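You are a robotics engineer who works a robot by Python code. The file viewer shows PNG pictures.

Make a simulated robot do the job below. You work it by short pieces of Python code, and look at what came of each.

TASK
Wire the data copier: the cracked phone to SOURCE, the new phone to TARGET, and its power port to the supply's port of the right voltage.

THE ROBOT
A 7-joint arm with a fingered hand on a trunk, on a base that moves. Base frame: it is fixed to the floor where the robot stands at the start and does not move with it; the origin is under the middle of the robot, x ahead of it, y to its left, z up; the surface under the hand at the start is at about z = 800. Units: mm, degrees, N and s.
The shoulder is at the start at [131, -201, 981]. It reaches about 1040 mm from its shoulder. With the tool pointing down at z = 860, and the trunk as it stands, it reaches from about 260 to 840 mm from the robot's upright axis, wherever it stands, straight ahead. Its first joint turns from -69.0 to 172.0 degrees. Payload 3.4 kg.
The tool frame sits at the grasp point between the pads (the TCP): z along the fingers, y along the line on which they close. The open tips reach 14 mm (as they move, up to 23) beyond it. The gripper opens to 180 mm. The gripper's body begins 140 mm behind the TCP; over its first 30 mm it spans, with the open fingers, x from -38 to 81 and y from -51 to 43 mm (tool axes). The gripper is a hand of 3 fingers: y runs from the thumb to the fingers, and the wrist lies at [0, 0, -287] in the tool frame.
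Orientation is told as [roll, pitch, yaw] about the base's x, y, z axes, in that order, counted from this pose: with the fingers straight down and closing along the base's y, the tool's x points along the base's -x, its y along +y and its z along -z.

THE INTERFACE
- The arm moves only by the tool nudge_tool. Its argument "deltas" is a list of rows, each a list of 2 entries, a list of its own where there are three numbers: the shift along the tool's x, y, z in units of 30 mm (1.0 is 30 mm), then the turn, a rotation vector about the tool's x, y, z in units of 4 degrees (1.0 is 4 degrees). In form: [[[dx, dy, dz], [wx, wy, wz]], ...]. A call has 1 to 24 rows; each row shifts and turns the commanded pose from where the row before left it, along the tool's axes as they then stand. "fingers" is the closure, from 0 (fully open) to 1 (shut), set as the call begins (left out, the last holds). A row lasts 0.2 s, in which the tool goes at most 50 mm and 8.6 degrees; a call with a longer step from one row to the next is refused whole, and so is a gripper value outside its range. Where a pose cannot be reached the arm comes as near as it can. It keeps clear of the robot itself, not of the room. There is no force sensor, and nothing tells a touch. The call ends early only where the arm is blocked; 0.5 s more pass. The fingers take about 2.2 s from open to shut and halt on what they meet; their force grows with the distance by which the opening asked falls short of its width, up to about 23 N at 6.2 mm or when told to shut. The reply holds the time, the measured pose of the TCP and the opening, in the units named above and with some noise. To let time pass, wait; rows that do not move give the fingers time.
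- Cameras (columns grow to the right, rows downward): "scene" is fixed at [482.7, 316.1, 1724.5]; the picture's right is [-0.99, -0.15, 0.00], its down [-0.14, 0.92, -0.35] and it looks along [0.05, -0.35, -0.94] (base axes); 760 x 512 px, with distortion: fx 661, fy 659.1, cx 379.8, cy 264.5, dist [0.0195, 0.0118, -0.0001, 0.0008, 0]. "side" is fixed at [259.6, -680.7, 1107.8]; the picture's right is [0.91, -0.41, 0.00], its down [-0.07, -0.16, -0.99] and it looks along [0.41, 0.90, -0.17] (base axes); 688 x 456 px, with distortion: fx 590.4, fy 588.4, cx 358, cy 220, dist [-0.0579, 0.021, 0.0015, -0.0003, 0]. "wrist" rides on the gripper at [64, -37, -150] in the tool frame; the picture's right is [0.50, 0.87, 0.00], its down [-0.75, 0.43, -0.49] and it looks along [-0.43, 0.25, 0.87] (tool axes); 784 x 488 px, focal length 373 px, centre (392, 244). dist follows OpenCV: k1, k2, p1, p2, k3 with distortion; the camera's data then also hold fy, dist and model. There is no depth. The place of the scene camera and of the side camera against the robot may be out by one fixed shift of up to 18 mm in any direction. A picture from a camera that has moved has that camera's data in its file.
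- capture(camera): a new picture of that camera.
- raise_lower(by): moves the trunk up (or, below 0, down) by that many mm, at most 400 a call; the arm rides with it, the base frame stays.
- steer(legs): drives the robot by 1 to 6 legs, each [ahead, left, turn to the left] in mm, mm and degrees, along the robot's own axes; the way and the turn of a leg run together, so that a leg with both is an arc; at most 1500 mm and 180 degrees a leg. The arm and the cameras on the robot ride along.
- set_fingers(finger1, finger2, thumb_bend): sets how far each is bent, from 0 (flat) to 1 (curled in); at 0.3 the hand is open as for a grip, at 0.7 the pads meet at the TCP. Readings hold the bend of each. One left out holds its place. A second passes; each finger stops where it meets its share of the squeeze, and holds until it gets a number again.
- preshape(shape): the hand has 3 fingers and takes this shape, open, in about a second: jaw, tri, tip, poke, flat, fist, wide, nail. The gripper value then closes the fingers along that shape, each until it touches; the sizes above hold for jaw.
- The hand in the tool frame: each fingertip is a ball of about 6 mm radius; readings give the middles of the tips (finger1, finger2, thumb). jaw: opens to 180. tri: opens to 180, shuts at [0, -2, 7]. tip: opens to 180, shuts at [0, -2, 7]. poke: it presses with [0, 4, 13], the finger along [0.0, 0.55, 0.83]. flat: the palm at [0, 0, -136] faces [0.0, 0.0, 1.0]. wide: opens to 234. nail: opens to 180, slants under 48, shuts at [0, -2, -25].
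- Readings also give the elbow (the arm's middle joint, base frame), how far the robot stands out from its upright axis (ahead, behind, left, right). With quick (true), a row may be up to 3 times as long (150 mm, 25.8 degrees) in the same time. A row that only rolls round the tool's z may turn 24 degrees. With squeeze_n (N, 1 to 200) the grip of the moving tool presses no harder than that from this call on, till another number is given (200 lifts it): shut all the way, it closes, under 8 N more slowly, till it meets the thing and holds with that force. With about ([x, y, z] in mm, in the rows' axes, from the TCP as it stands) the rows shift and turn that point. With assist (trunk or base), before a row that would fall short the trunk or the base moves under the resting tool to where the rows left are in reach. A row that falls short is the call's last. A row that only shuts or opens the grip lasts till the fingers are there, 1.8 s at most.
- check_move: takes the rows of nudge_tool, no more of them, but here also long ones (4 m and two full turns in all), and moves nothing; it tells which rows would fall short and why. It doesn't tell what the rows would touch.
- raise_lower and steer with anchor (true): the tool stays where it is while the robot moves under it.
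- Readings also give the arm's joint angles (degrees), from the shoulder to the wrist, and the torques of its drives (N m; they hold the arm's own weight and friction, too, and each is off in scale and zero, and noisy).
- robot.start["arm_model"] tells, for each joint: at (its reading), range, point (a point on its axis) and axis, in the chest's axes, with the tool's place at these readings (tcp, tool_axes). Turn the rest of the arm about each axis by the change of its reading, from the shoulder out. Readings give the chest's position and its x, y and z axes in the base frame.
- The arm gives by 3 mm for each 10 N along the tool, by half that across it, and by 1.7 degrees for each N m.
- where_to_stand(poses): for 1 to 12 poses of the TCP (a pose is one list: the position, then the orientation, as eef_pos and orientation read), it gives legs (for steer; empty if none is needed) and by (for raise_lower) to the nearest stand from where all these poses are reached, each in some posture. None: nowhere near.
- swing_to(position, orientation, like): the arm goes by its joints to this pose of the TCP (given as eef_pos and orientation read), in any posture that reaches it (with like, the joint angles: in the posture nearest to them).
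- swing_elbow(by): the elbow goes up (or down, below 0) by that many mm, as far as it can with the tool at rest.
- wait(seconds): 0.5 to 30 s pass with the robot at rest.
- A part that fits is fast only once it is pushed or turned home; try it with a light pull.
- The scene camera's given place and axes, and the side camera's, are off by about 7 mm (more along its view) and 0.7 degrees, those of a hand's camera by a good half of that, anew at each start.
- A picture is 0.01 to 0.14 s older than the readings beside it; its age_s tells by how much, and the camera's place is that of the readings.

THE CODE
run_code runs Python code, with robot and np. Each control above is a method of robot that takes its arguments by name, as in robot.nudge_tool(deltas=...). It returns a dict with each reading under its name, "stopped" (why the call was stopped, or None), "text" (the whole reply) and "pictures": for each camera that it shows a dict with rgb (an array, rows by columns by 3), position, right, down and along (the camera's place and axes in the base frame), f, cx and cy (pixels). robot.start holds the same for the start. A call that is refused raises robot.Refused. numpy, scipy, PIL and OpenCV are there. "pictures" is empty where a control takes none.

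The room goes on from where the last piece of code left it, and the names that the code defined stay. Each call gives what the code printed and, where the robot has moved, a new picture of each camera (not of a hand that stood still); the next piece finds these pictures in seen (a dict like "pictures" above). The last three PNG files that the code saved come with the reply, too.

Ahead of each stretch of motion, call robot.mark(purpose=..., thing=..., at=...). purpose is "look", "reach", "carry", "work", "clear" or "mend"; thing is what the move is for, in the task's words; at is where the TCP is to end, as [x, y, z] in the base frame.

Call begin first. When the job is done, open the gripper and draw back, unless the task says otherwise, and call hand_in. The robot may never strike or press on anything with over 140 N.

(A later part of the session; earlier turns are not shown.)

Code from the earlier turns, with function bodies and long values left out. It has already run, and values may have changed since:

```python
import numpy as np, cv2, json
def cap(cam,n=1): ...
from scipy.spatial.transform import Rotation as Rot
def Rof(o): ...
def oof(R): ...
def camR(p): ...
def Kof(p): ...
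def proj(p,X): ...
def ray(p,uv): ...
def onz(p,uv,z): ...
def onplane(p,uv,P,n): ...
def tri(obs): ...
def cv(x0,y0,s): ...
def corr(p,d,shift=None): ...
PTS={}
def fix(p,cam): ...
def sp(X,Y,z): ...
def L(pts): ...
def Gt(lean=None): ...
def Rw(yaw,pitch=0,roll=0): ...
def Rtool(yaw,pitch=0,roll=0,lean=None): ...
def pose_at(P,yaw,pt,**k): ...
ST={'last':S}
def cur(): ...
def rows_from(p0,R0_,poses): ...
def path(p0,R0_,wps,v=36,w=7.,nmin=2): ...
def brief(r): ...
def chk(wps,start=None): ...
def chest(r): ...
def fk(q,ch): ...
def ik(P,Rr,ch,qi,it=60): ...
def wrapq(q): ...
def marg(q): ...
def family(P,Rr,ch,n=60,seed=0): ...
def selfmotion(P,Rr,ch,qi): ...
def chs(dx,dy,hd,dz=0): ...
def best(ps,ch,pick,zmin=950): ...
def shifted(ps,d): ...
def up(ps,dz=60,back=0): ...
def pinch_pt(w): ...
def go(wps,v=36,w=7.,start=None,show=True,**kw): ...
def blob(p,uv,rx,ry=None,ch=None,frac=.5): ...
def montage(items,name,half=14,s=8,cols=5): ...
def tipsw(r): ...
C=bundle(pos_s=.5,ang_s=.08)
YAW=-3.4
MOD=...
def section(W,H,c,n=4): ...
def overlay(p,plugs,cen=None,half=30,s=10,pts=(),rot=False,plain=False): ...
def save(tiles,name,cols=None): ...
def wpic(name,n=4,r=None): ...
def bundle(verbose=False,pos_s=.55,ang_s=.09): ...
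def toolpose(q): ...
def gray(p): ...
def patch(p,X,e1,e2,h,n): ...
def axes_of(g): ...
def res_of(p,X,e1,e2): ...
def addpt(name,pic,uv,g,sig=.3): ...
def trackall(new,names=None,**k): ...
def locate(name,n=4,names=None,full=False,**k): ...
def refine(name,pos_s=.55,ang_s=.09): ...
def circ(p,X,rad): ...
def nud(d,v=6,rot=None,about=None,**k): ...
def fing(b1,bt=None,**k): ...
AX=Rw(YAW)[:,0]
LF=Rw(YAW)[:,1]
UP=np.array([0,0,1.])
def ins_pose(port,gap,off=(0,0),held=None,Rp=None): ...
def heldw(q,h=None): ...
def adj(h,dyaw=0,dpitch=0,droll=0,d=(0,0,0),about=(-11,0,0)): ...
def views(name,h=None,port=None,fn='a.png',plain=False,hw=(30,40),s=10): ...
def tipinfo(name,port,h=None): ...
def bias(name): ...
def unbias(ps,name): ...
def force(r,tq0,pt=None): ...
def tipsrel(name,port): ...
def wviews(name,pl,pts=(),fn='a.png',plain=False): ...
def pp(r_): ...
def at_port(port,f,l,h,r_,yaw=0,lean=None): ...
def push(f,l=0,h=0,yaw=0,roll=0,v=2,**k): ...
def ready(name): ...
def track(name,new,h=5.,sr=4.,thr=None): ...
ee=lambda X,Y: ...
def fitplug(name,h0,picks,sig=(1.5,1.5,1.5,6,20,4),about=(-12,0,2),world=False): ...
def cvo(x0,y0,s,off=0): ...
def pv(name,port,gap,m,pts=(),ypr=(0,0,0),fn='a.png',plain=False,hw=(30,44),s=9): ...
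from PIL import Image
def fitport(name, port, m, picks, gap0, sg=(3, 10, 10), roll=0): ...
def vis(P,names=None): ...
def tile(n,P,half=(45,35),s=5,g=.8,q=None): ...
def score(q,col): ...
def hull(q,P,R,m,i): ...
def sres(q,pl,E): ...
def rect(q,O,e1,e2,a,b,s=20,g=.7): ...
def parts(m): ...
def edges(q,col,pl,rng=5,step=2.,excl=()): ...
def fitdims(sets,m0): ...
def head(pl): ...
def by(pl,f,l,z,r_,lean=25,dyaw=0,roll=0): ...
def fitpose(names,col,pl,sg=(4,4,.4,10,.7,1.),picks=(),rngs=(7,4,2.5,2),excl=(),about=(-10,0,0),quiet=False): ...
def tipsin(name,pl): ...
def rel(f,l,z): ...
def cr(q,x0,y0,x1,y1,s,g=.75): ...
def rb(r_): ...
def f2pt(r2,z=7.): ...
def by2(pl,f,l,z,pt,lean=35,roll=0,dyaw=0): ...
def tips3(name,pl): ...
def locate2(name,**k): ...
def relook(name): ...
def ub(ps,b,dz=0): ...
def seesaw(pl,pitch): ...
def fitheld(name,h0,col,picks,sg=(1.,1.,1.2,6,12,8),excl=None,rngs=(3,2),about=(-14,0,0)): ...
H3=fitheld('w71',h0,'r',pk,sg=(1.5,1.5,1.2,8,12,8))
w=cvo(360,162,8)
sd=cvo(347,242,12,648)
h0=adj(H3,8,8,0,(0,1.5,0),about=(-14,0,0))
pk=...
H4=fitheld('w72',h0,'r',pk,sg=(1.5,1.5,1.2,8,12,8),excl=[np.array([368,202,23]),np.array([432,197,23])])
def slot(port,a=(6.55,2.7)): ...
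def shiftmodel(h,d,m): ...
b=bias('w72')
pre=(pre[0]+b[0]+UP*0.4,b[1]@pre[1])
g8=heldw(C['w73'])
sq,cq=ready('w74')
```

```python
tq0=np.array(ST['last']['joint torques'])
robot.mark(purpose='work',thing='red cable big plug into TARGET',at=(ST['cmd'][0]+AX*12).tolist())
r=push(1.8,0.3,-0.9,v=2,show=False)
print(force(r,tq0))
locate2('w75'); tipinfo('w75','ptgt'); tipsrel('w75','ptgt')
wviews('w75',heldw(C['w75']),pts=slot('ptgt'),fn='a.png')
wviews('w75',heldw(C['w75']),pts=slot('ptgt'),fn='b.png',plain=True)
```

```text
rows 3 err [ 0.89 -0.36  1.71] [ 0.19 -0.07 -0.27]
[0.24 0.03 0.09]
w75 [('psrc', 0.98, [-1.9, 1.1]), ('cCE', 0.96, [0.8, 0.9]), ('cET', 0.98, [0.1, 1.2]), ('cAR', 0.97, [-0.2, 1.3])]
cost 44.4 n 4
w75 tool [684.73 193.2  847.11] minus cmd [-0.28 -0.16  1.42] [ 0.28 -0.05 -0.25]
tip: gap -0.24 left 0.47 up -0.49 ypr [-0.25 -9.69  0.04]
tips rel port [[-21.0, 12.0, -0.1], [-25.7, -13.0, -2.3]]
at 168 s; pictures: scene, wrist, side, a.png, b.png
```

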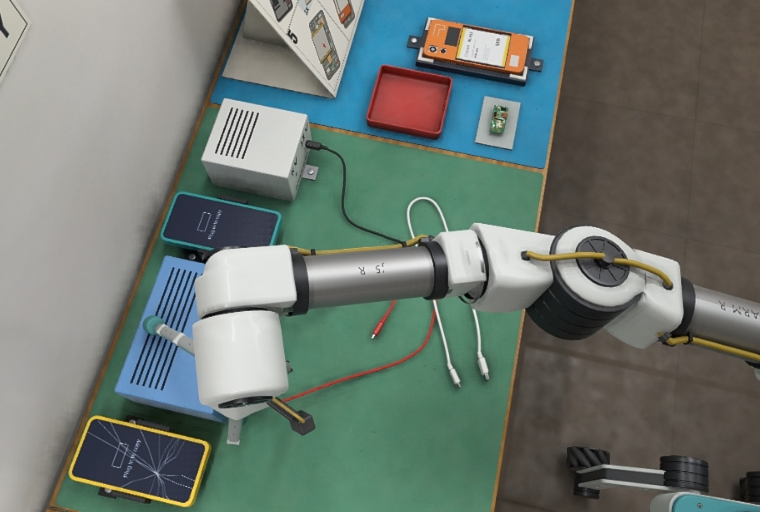

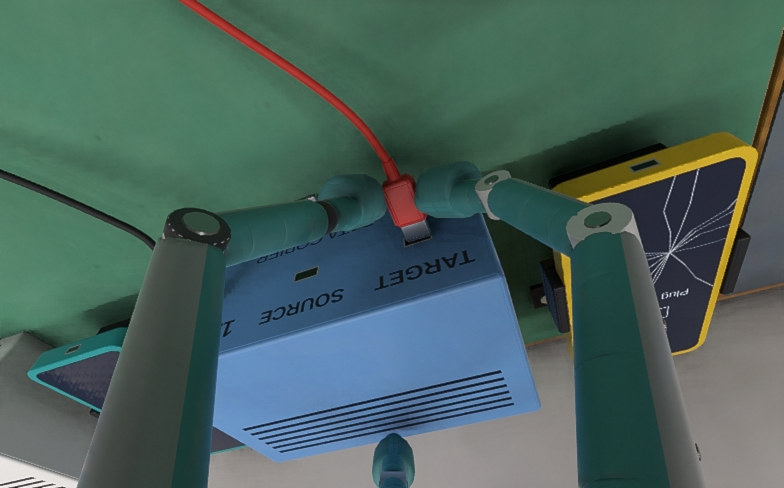

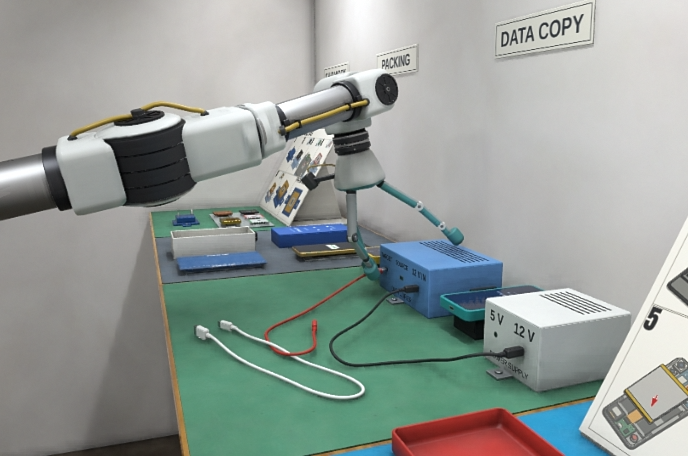

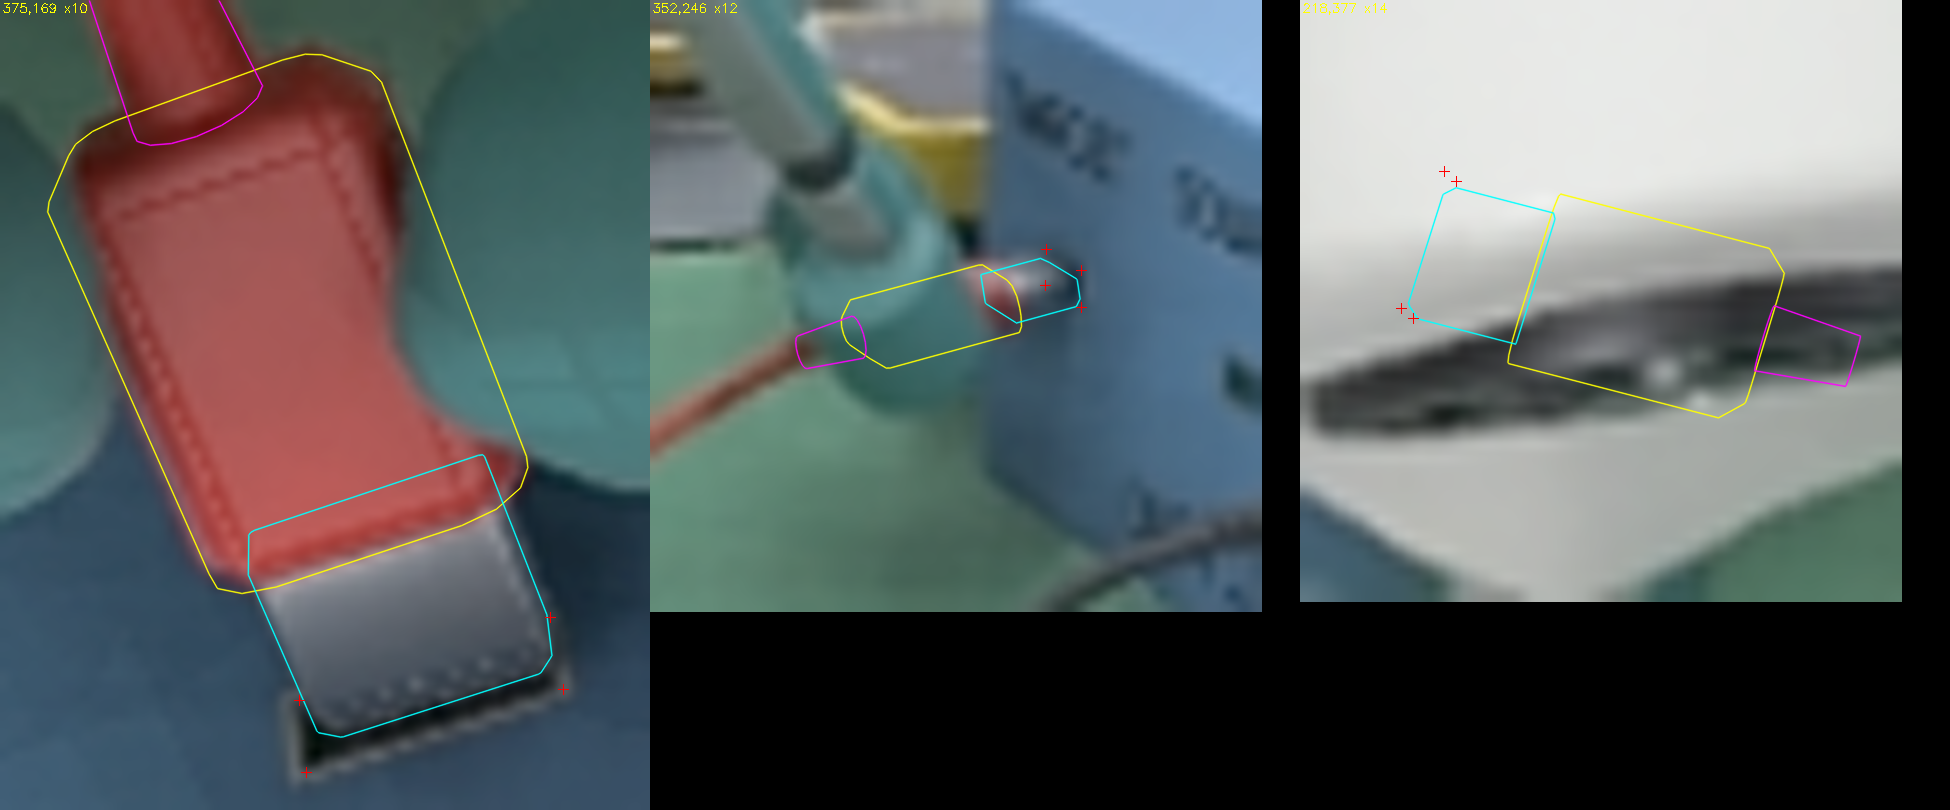

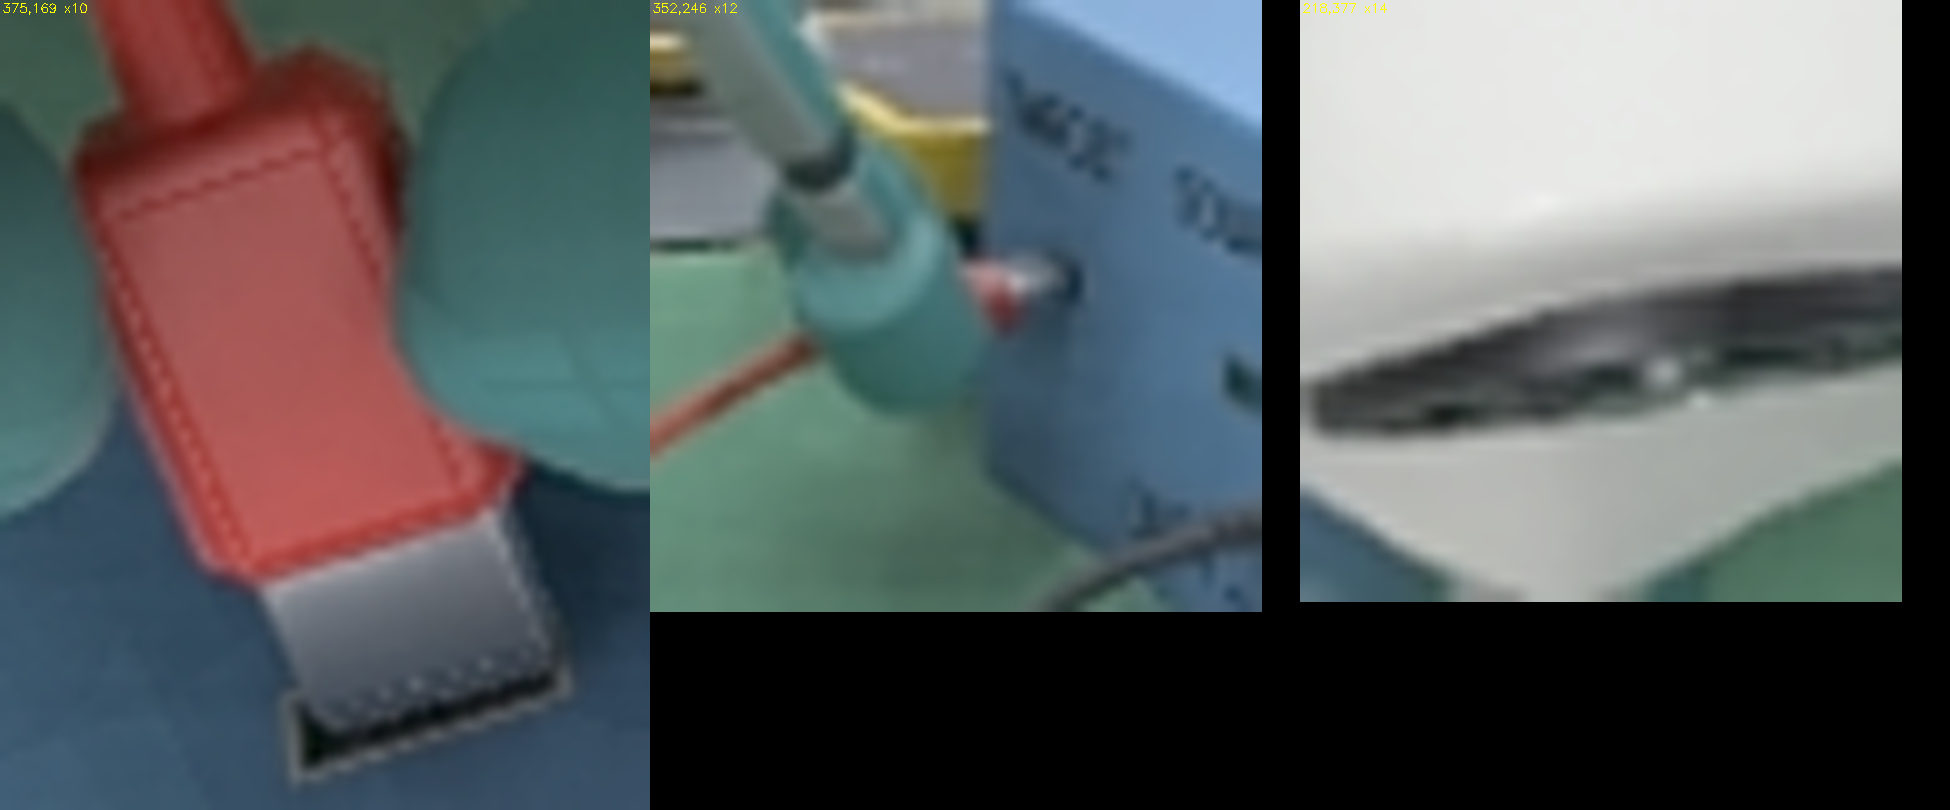

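```python
r=push(0.5,-0.7,1.0,v=2,show=False)
print(force(r,tq0))
locate2('w76'); tipinfo('w76','ptgt'); tipsrel('w76','ptgt')
wviews('w76',heldw(C['w76']),pts=slot('ptgt'),fn='a.png')
wviews('w76',heldw(C['w76']),pts=slot('ptgt'),fn='b.png',plain=True)
```

```text
rows 2 err [-0.17  0.66  0.81] [ 0.16 -0.2  -0.25]
[-0.42  0.03  0.36]
w76 [('psrc', 0.98, [-2.3, -0.6]), ('cCE', 0.96, [0.4, -0.6]), ('cET', 0.97, [0.2, -0.3]), ('cAR', 0.97, [0.1, -0.2])]
cost 44.5 n 4
w76 tool [684.6  193.36 847.71] minus cmd [-0.87  0.73  1.02] [ 0.22 -0.23 -0.26]
tip: gap -0.12 left 0.61 up 0.17 ypr [-0.25 -9.87 -0.01]
tips rel port [[-21.1, 12.1, 0.5], [-25.8, -12.9, -1.7]]
at 168 s; pictures: scene, wrist, side, a.png, b.png
```

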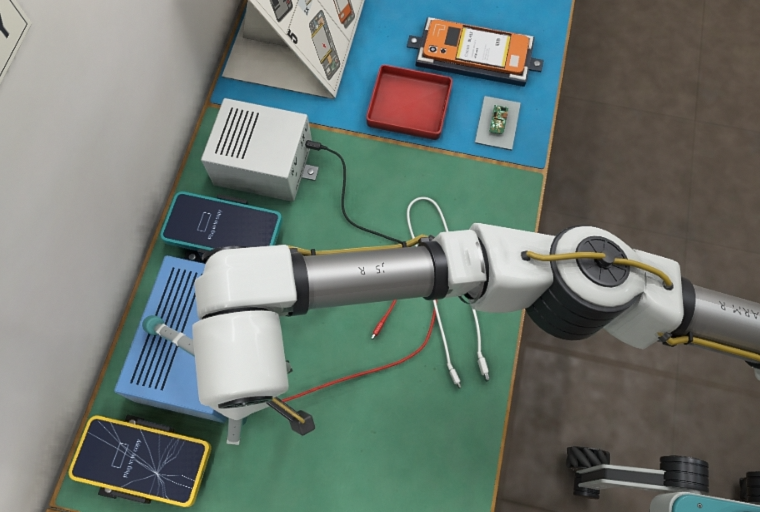

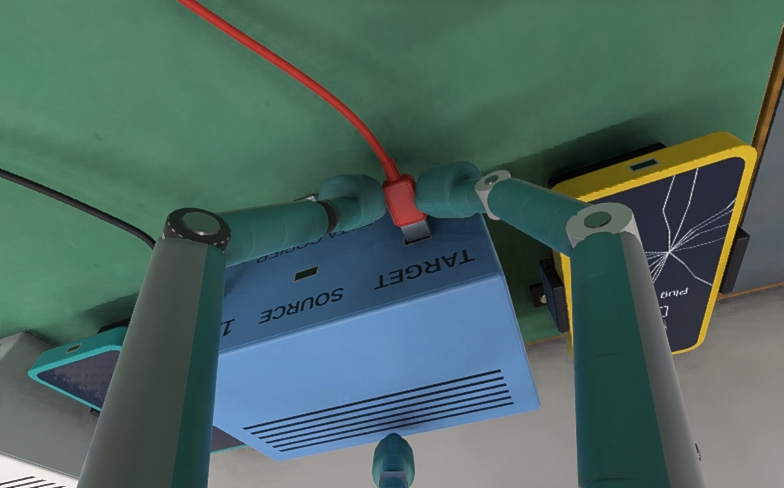

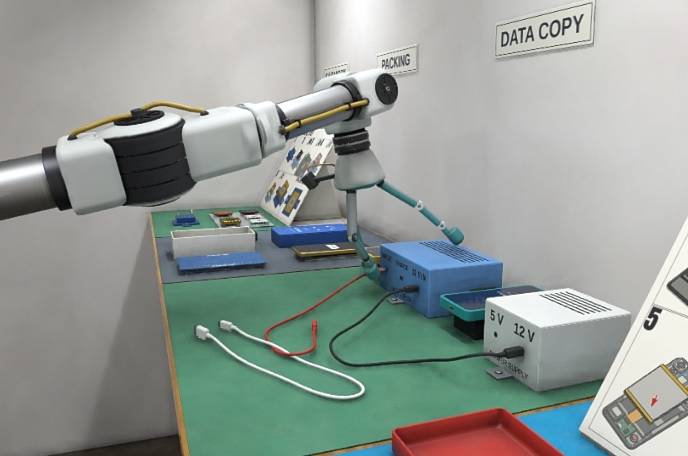

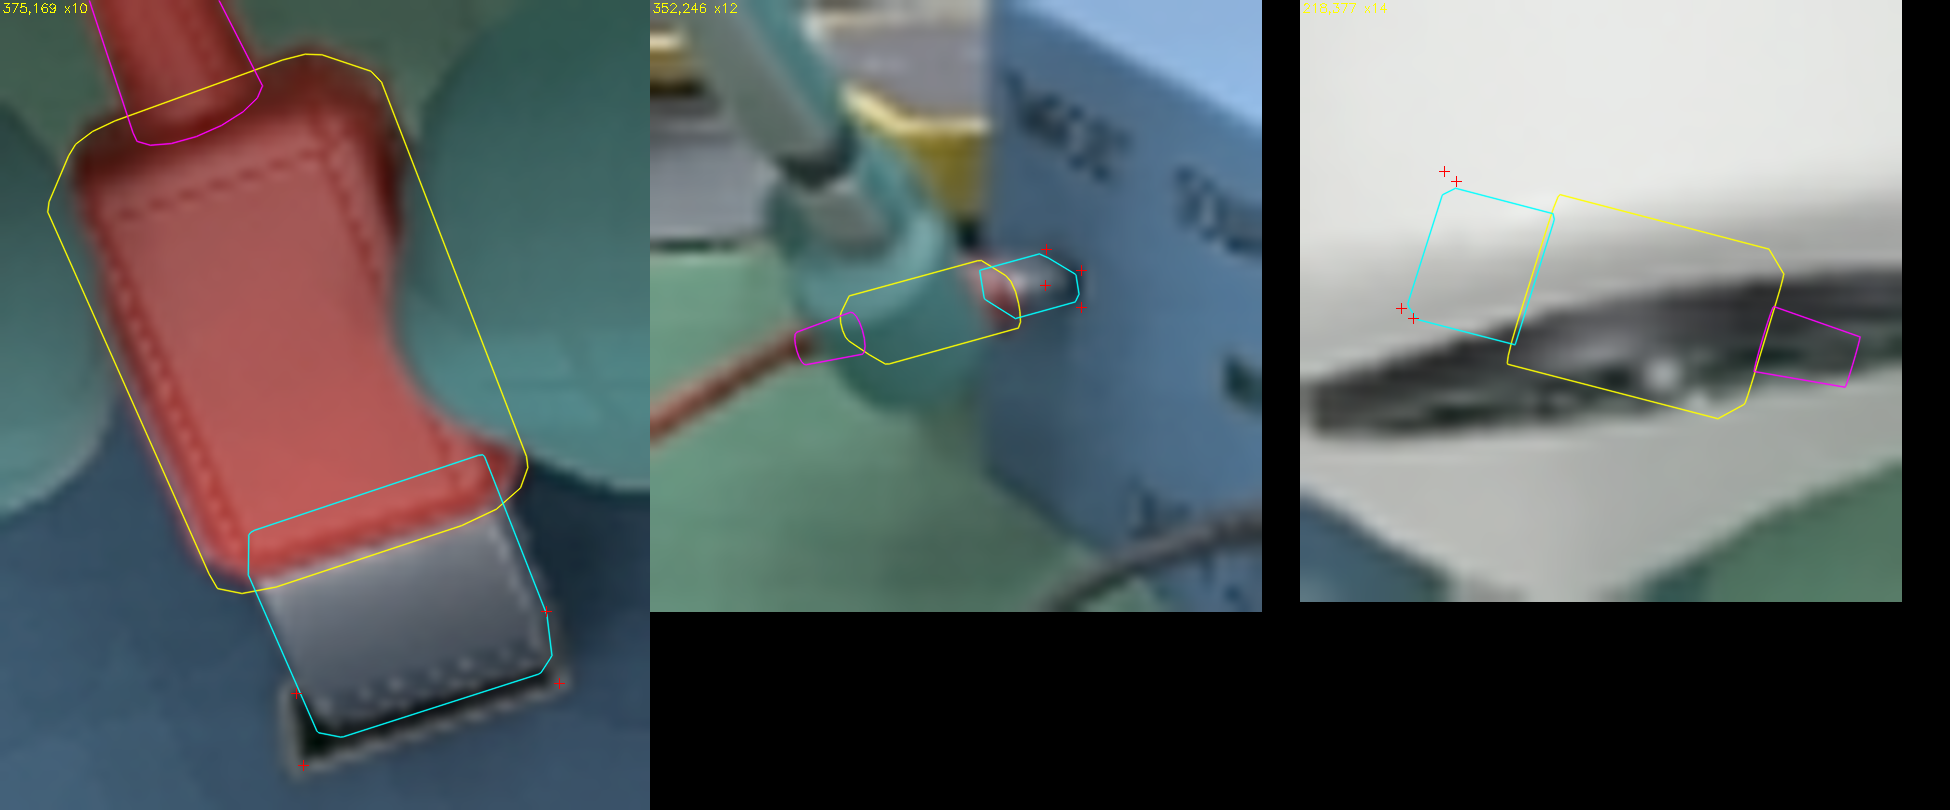

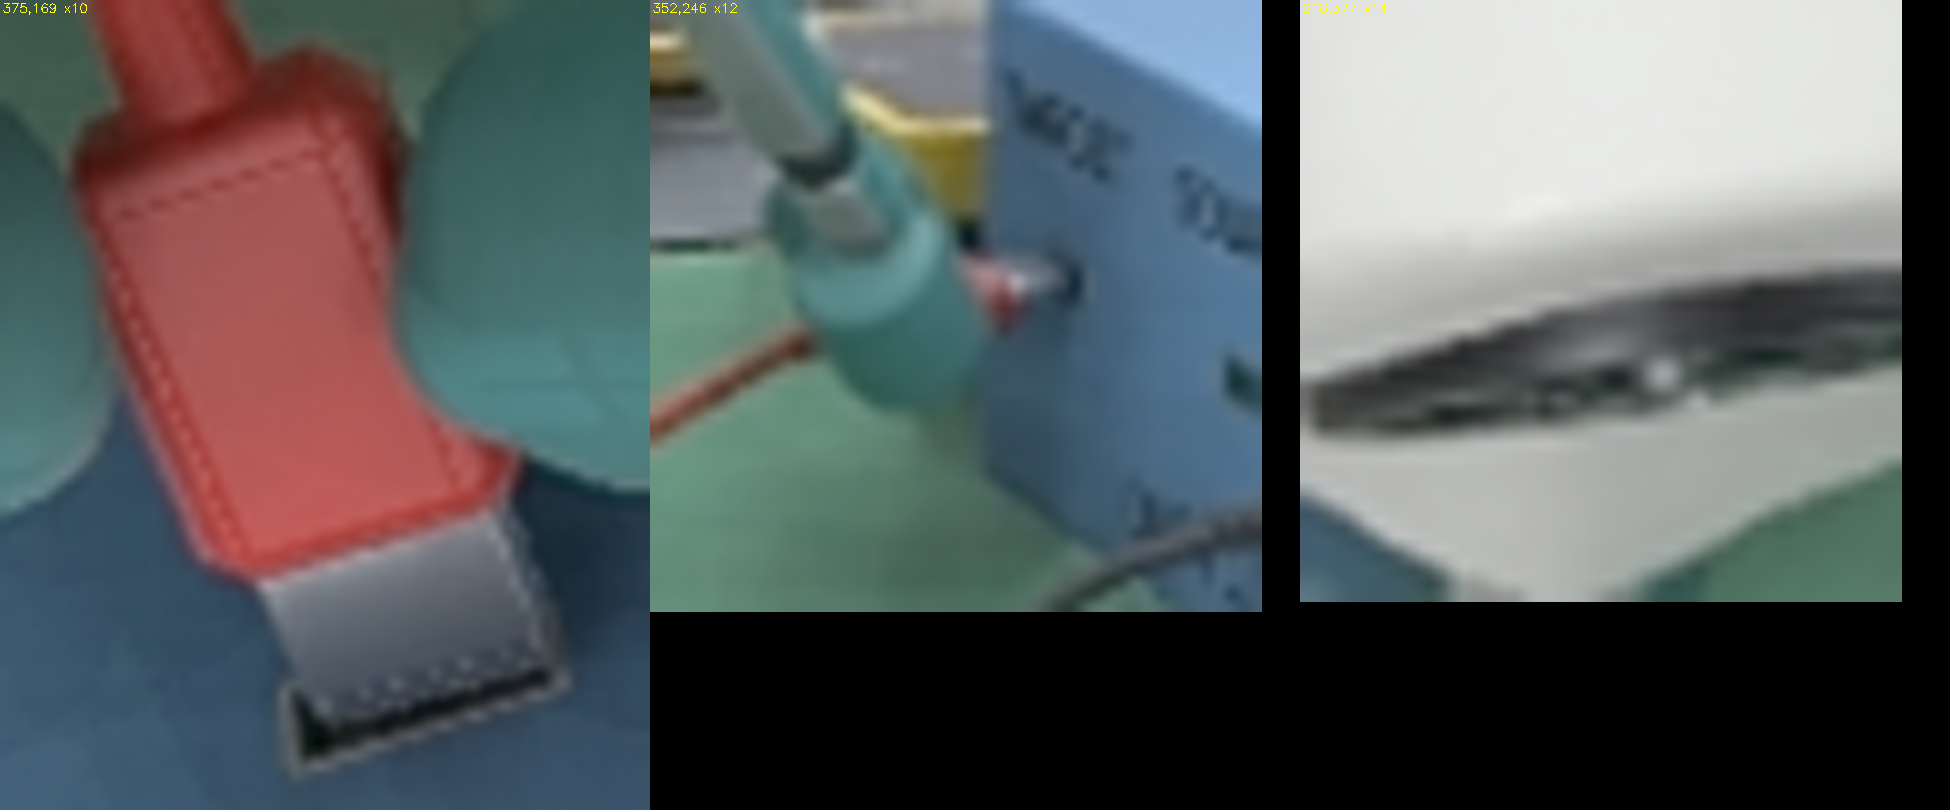

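```python
r=push(-0.9,-0.8,0.7,v=2,show=False)
print(force(r,tq0))
locate2('w77'); tipinfo('w77','ptgt'); tipsrel('w77','ptgt')
wviews('w77',heldw(C['w77']),pts=slot('ptgt'),fn='a.png')
wviews('w77',heldw(C['w77']),pts=slot('ptgt'),fn='b.png',plain=True)
```

```text
rows 2 err [-0.53  0.31  2.01] [ 0.16 -0.2  -0.25]
[-0.35  0.11 -1.07]
w77 [('psrc', 0.98, [-2.7, 0.8]), ('cCE', 0.95, [-0.1, 0.8]), ('cET', 0.97, [-0.4, 1.1]), ('cAR', 0.97, [-0.5, 1.2])]
cost 44.8 n 4
w77 tool [683.71 192.2  849.23] minus cmd [-0.81  0.31  1.84] [ 0.31 -0.12 -0.23]
tip: gap 0.71 left -0.58 up 1.66 ypr [-0.24 -9.75  0.08]
tips rel port [[-21.9, 10.9, 2.1], [-26.6, -14.1, -0.2]]
at 169 s; pictures: scene, wrist, side, a.png, b.png
```

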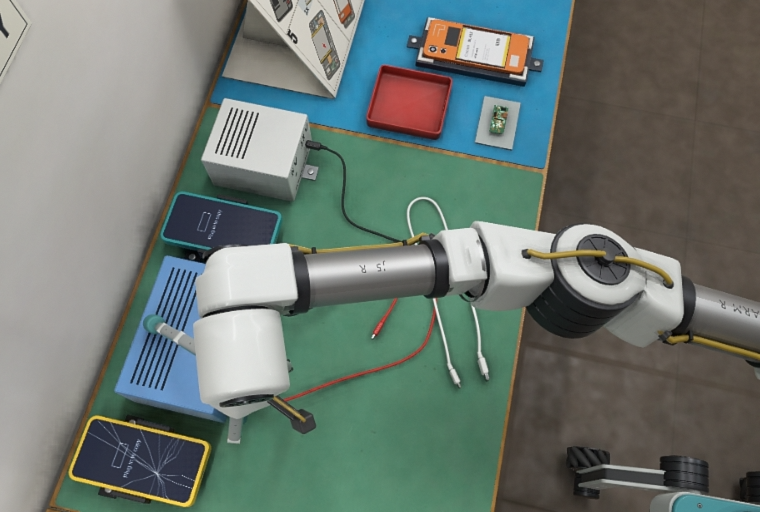

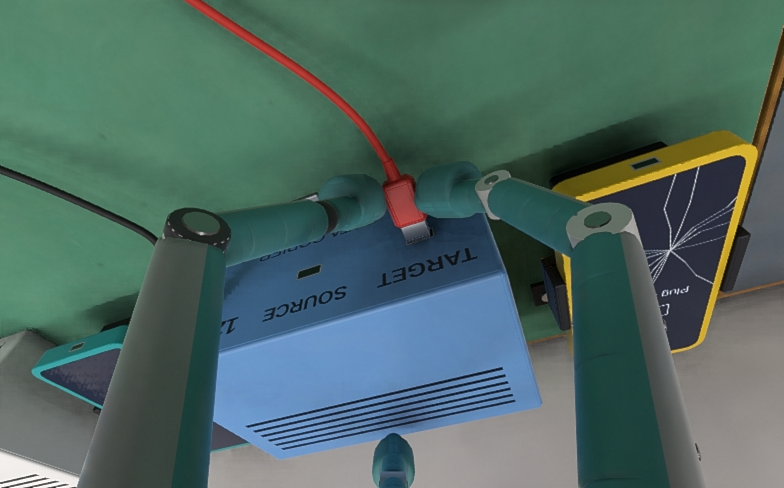

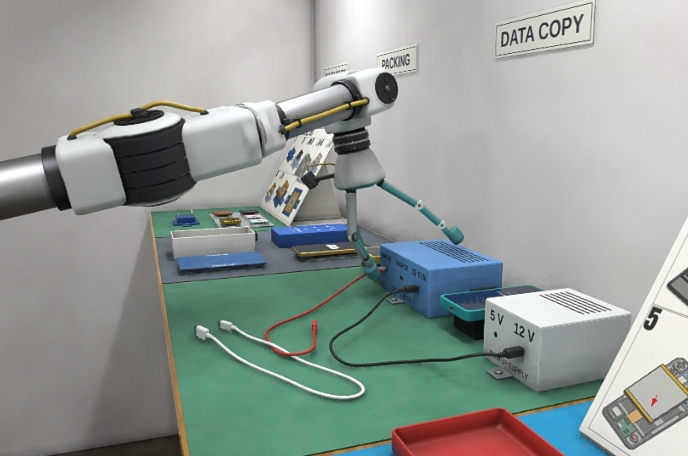

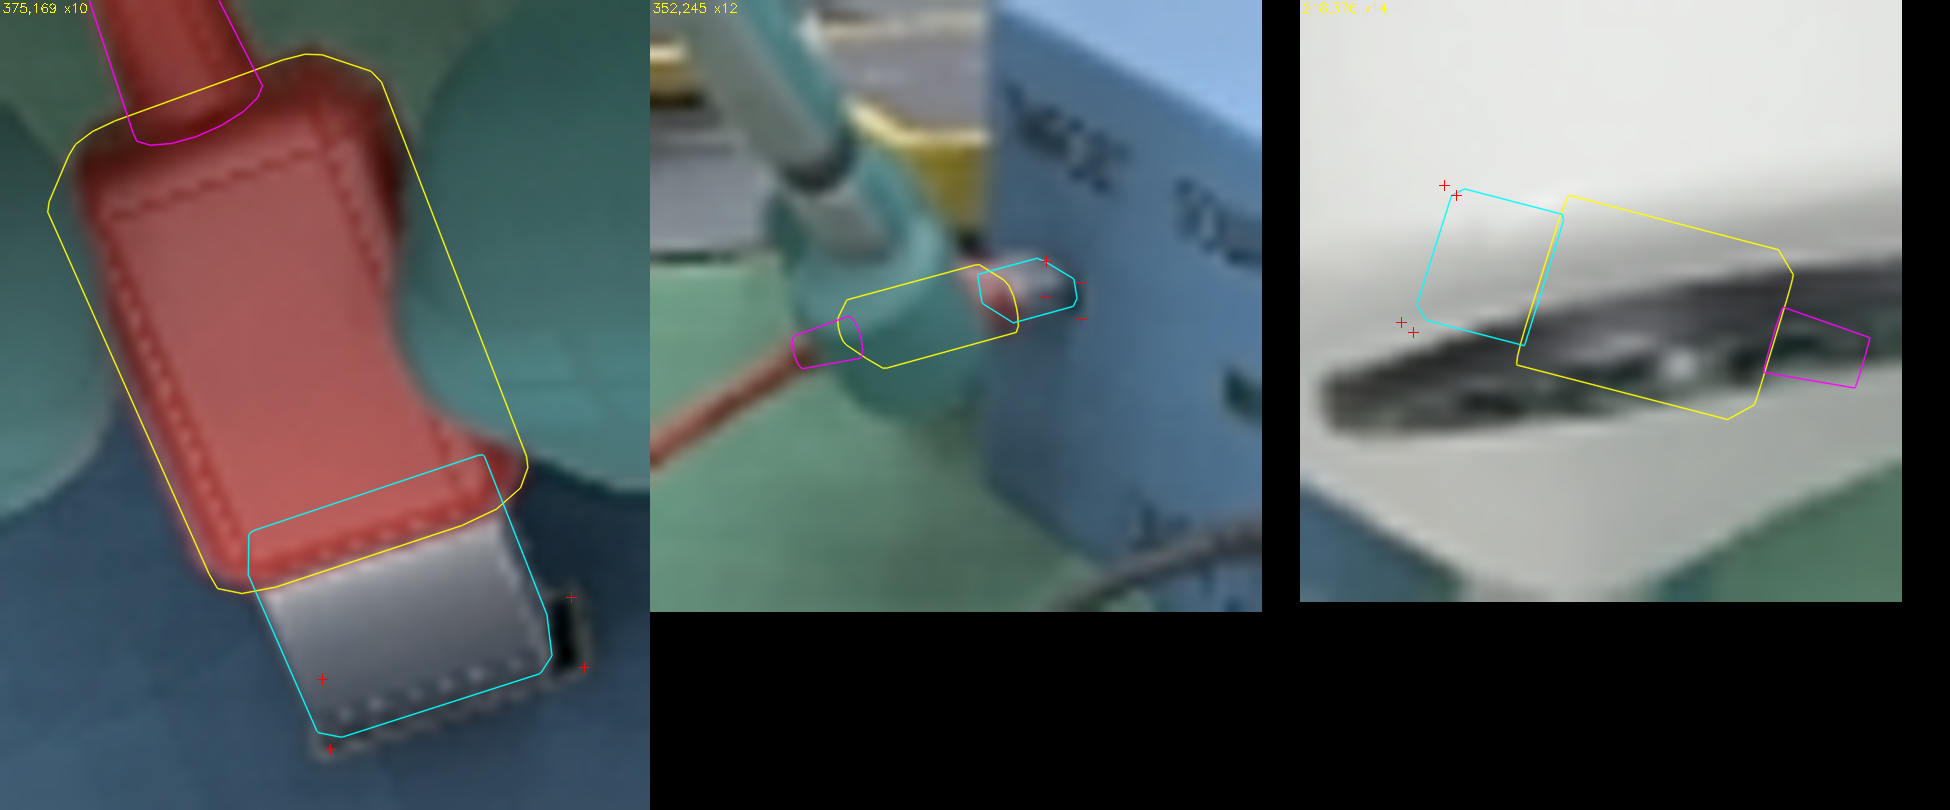

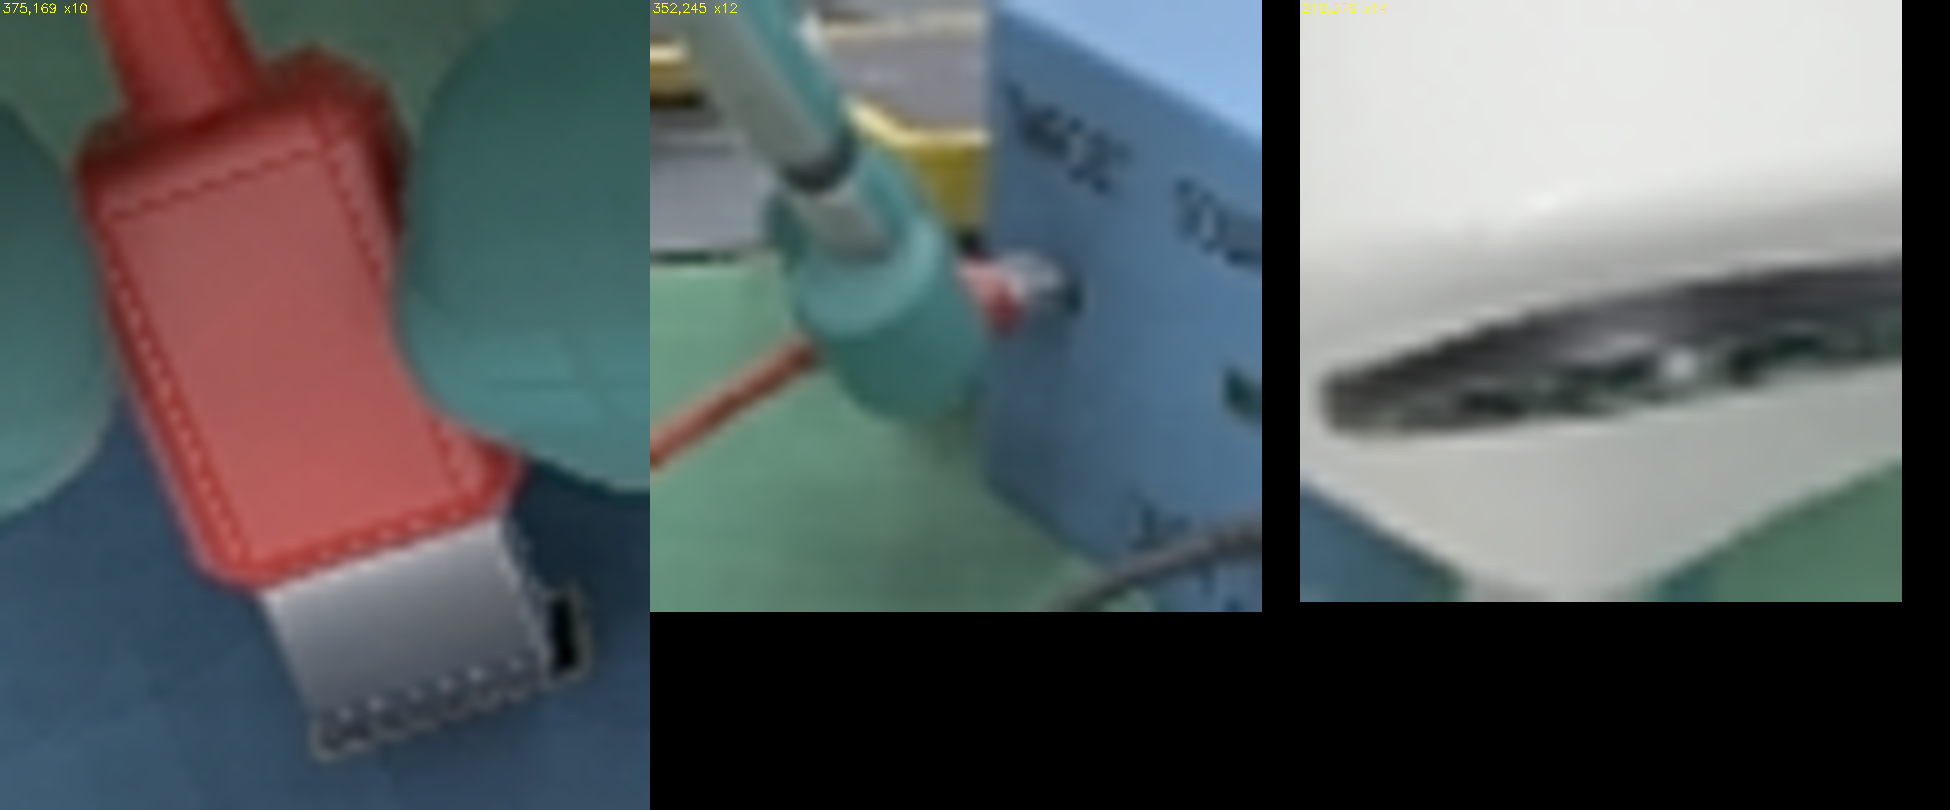

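```python
r=push(1.5,0.2,-0.5,v=2,show=False)
print(force(r,tq0))
locate2('w78'); tipinfo('w78','ptgt'); tipsrel('w78','ptgt')
wviews('w78',heldw(C['w78']),pts=slot('ptgt'),fn='a.png')
wviews('w78',heldw(C['w78']),pts=slot('ptgt'),fn='b.png',plain=True)
```

```text
rows 2 err [ 0.07 -1.2   0.61] [ 0.19 -0.07 -0.27]
[ 0.69 -0.19  0.32]
w78 [('psrc', 0.98, [-2.3, 0.4]), ('cCE', 0.95, [0.5, 0.2]), ('cET', 0.97, [-0.3, 0.5]), ('cAR', 0.98, [-0.6, 0.6])]
cost 44.3 n 4
w78 tool [685.52 191.65 847.68] minus cmd [-0.51 -0.35  0.79] [ 0.26 -0.04 -0.23]
tip: gap -1.12 left -1.03 up 0.08 ypr [-0.22 -9.68  0.02]
tips rel port [[-20.1, 10.5, 0.5], [-24.8, -14.5, -1.7]]
at 169 s; pictures: scene, wrist, side, a.png, b.png
```

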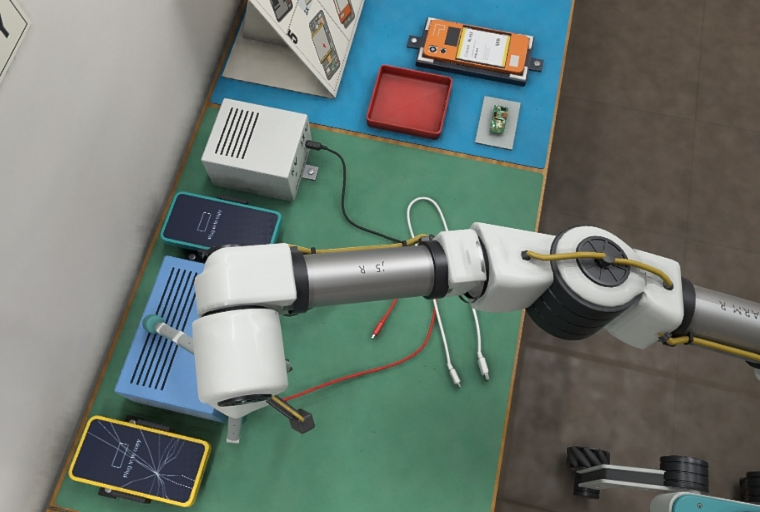

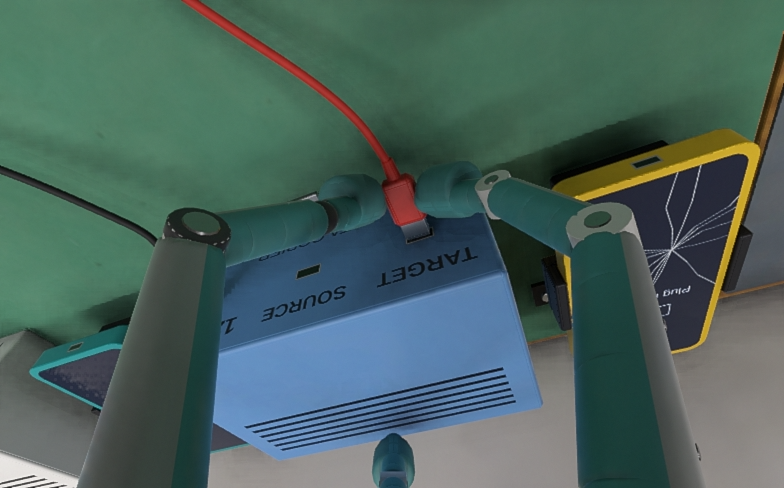

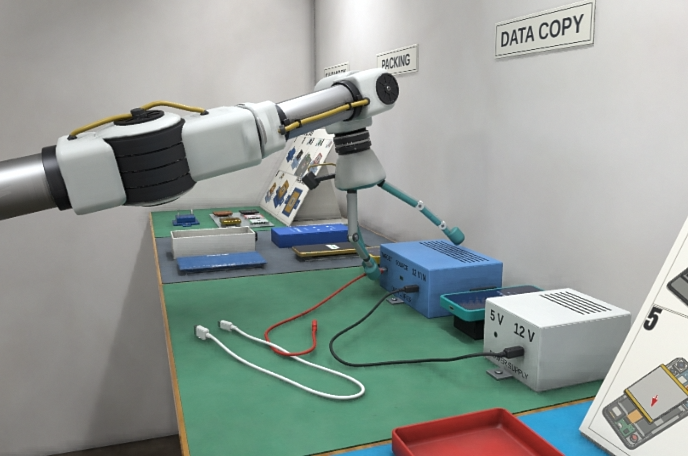

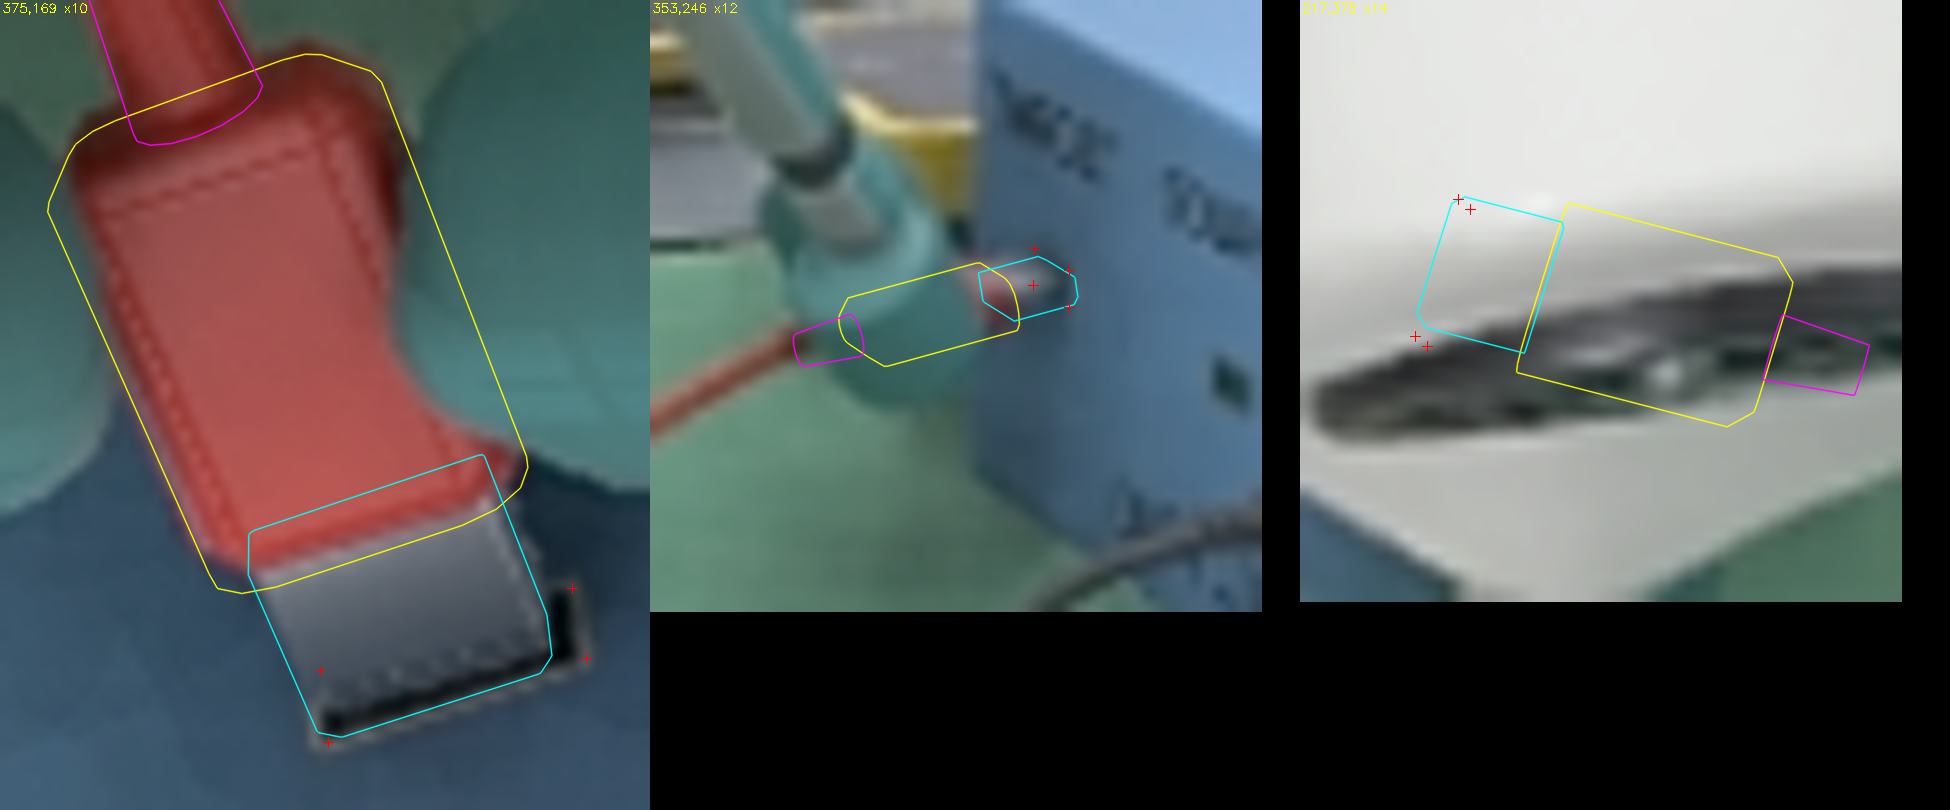

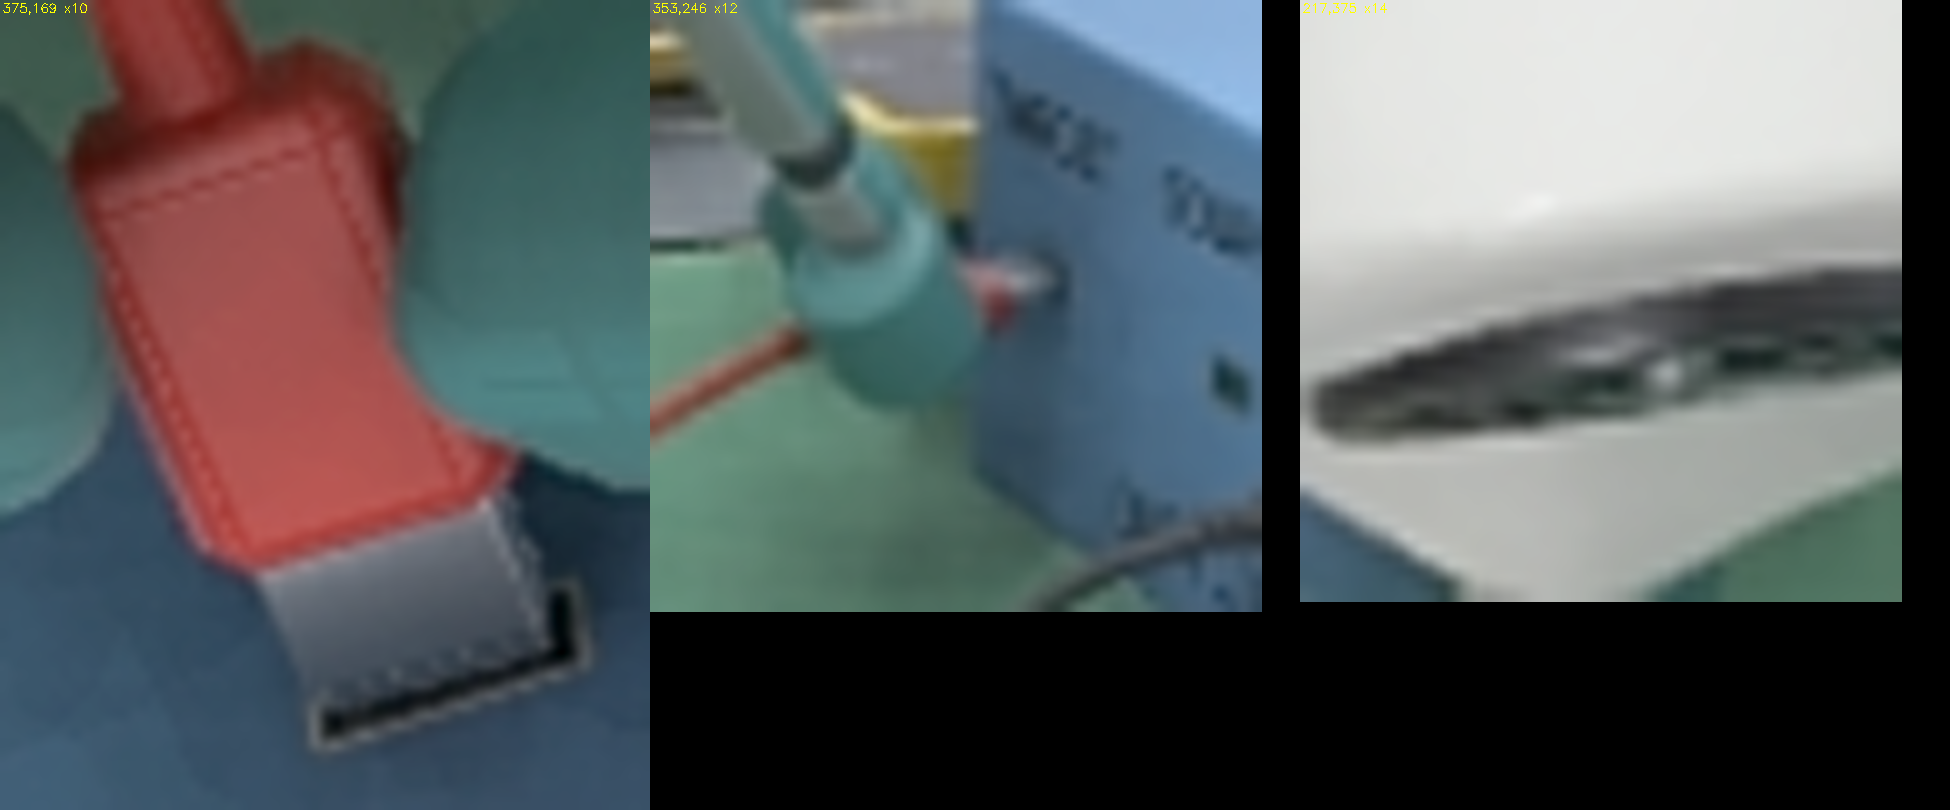

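```python
def steps(ds,show=False,**kw):
    P,R=ST['cmd']; ps=[(P+AX*d[0]+LF*d[1]+UP*d[2],R) for d in ds]
    r=robot.nudge_tool(deltas=rows_from(P,R,ps),**kw); ST['last']=r; ST['cmd']=ps[-1]
    if r['stopped']: print(r['text'])
    return r
def chkv(n,port,h=None):
    locate2(n); tipinfo(n,port,h); tipsrel(n,port)
    pl=heldw(C[n],h); sq,cq=ready(n); pts=slot(port,(6.55,2.7) if port in('ptgt','psrc') else (4.65,1.7))
    save([overlay(C[n],[pl],half=(30,40),s=10,pts=pts),overlay(C[n],[pl],half=(30,40),s=10,plain=True),overlay(sq,[pl],half=(25,25),s=12,pts=pts)],'a.png')
r=steps([(-2,.8,.3),(-2,.8,.3),(-.7,.8,.3),(.6,.8,.3)])
print(force(r,tq0)); chkv('w79','ptgt')
```

```text
[ 0.82 -0.19  0.41]
w79 [('psrc', 0.98, [-1.7, 1.8]), ('cCE', 0.95, [1.0, 1.6]), ('cET', 0.97, [0.1, 1.7]), ('cAR', 0.97, [-0.3, 1.8])]
cost 45.2 n 4
w79 tool [685.77 191.4  848.35] minus cmd [-0.91 -1.36  1.16] [ 0.27 -0.02 -0.24]
tip: gap -1.38 left -1.26 up 0.74 ypr [-0.24 -9.65  0.03]
tips rel port [[-20.0, 9.1, 0.1], [-24.5, -14.8, -1.1]]
at 170 s; pictures: scene, wrist, side, a.png
```

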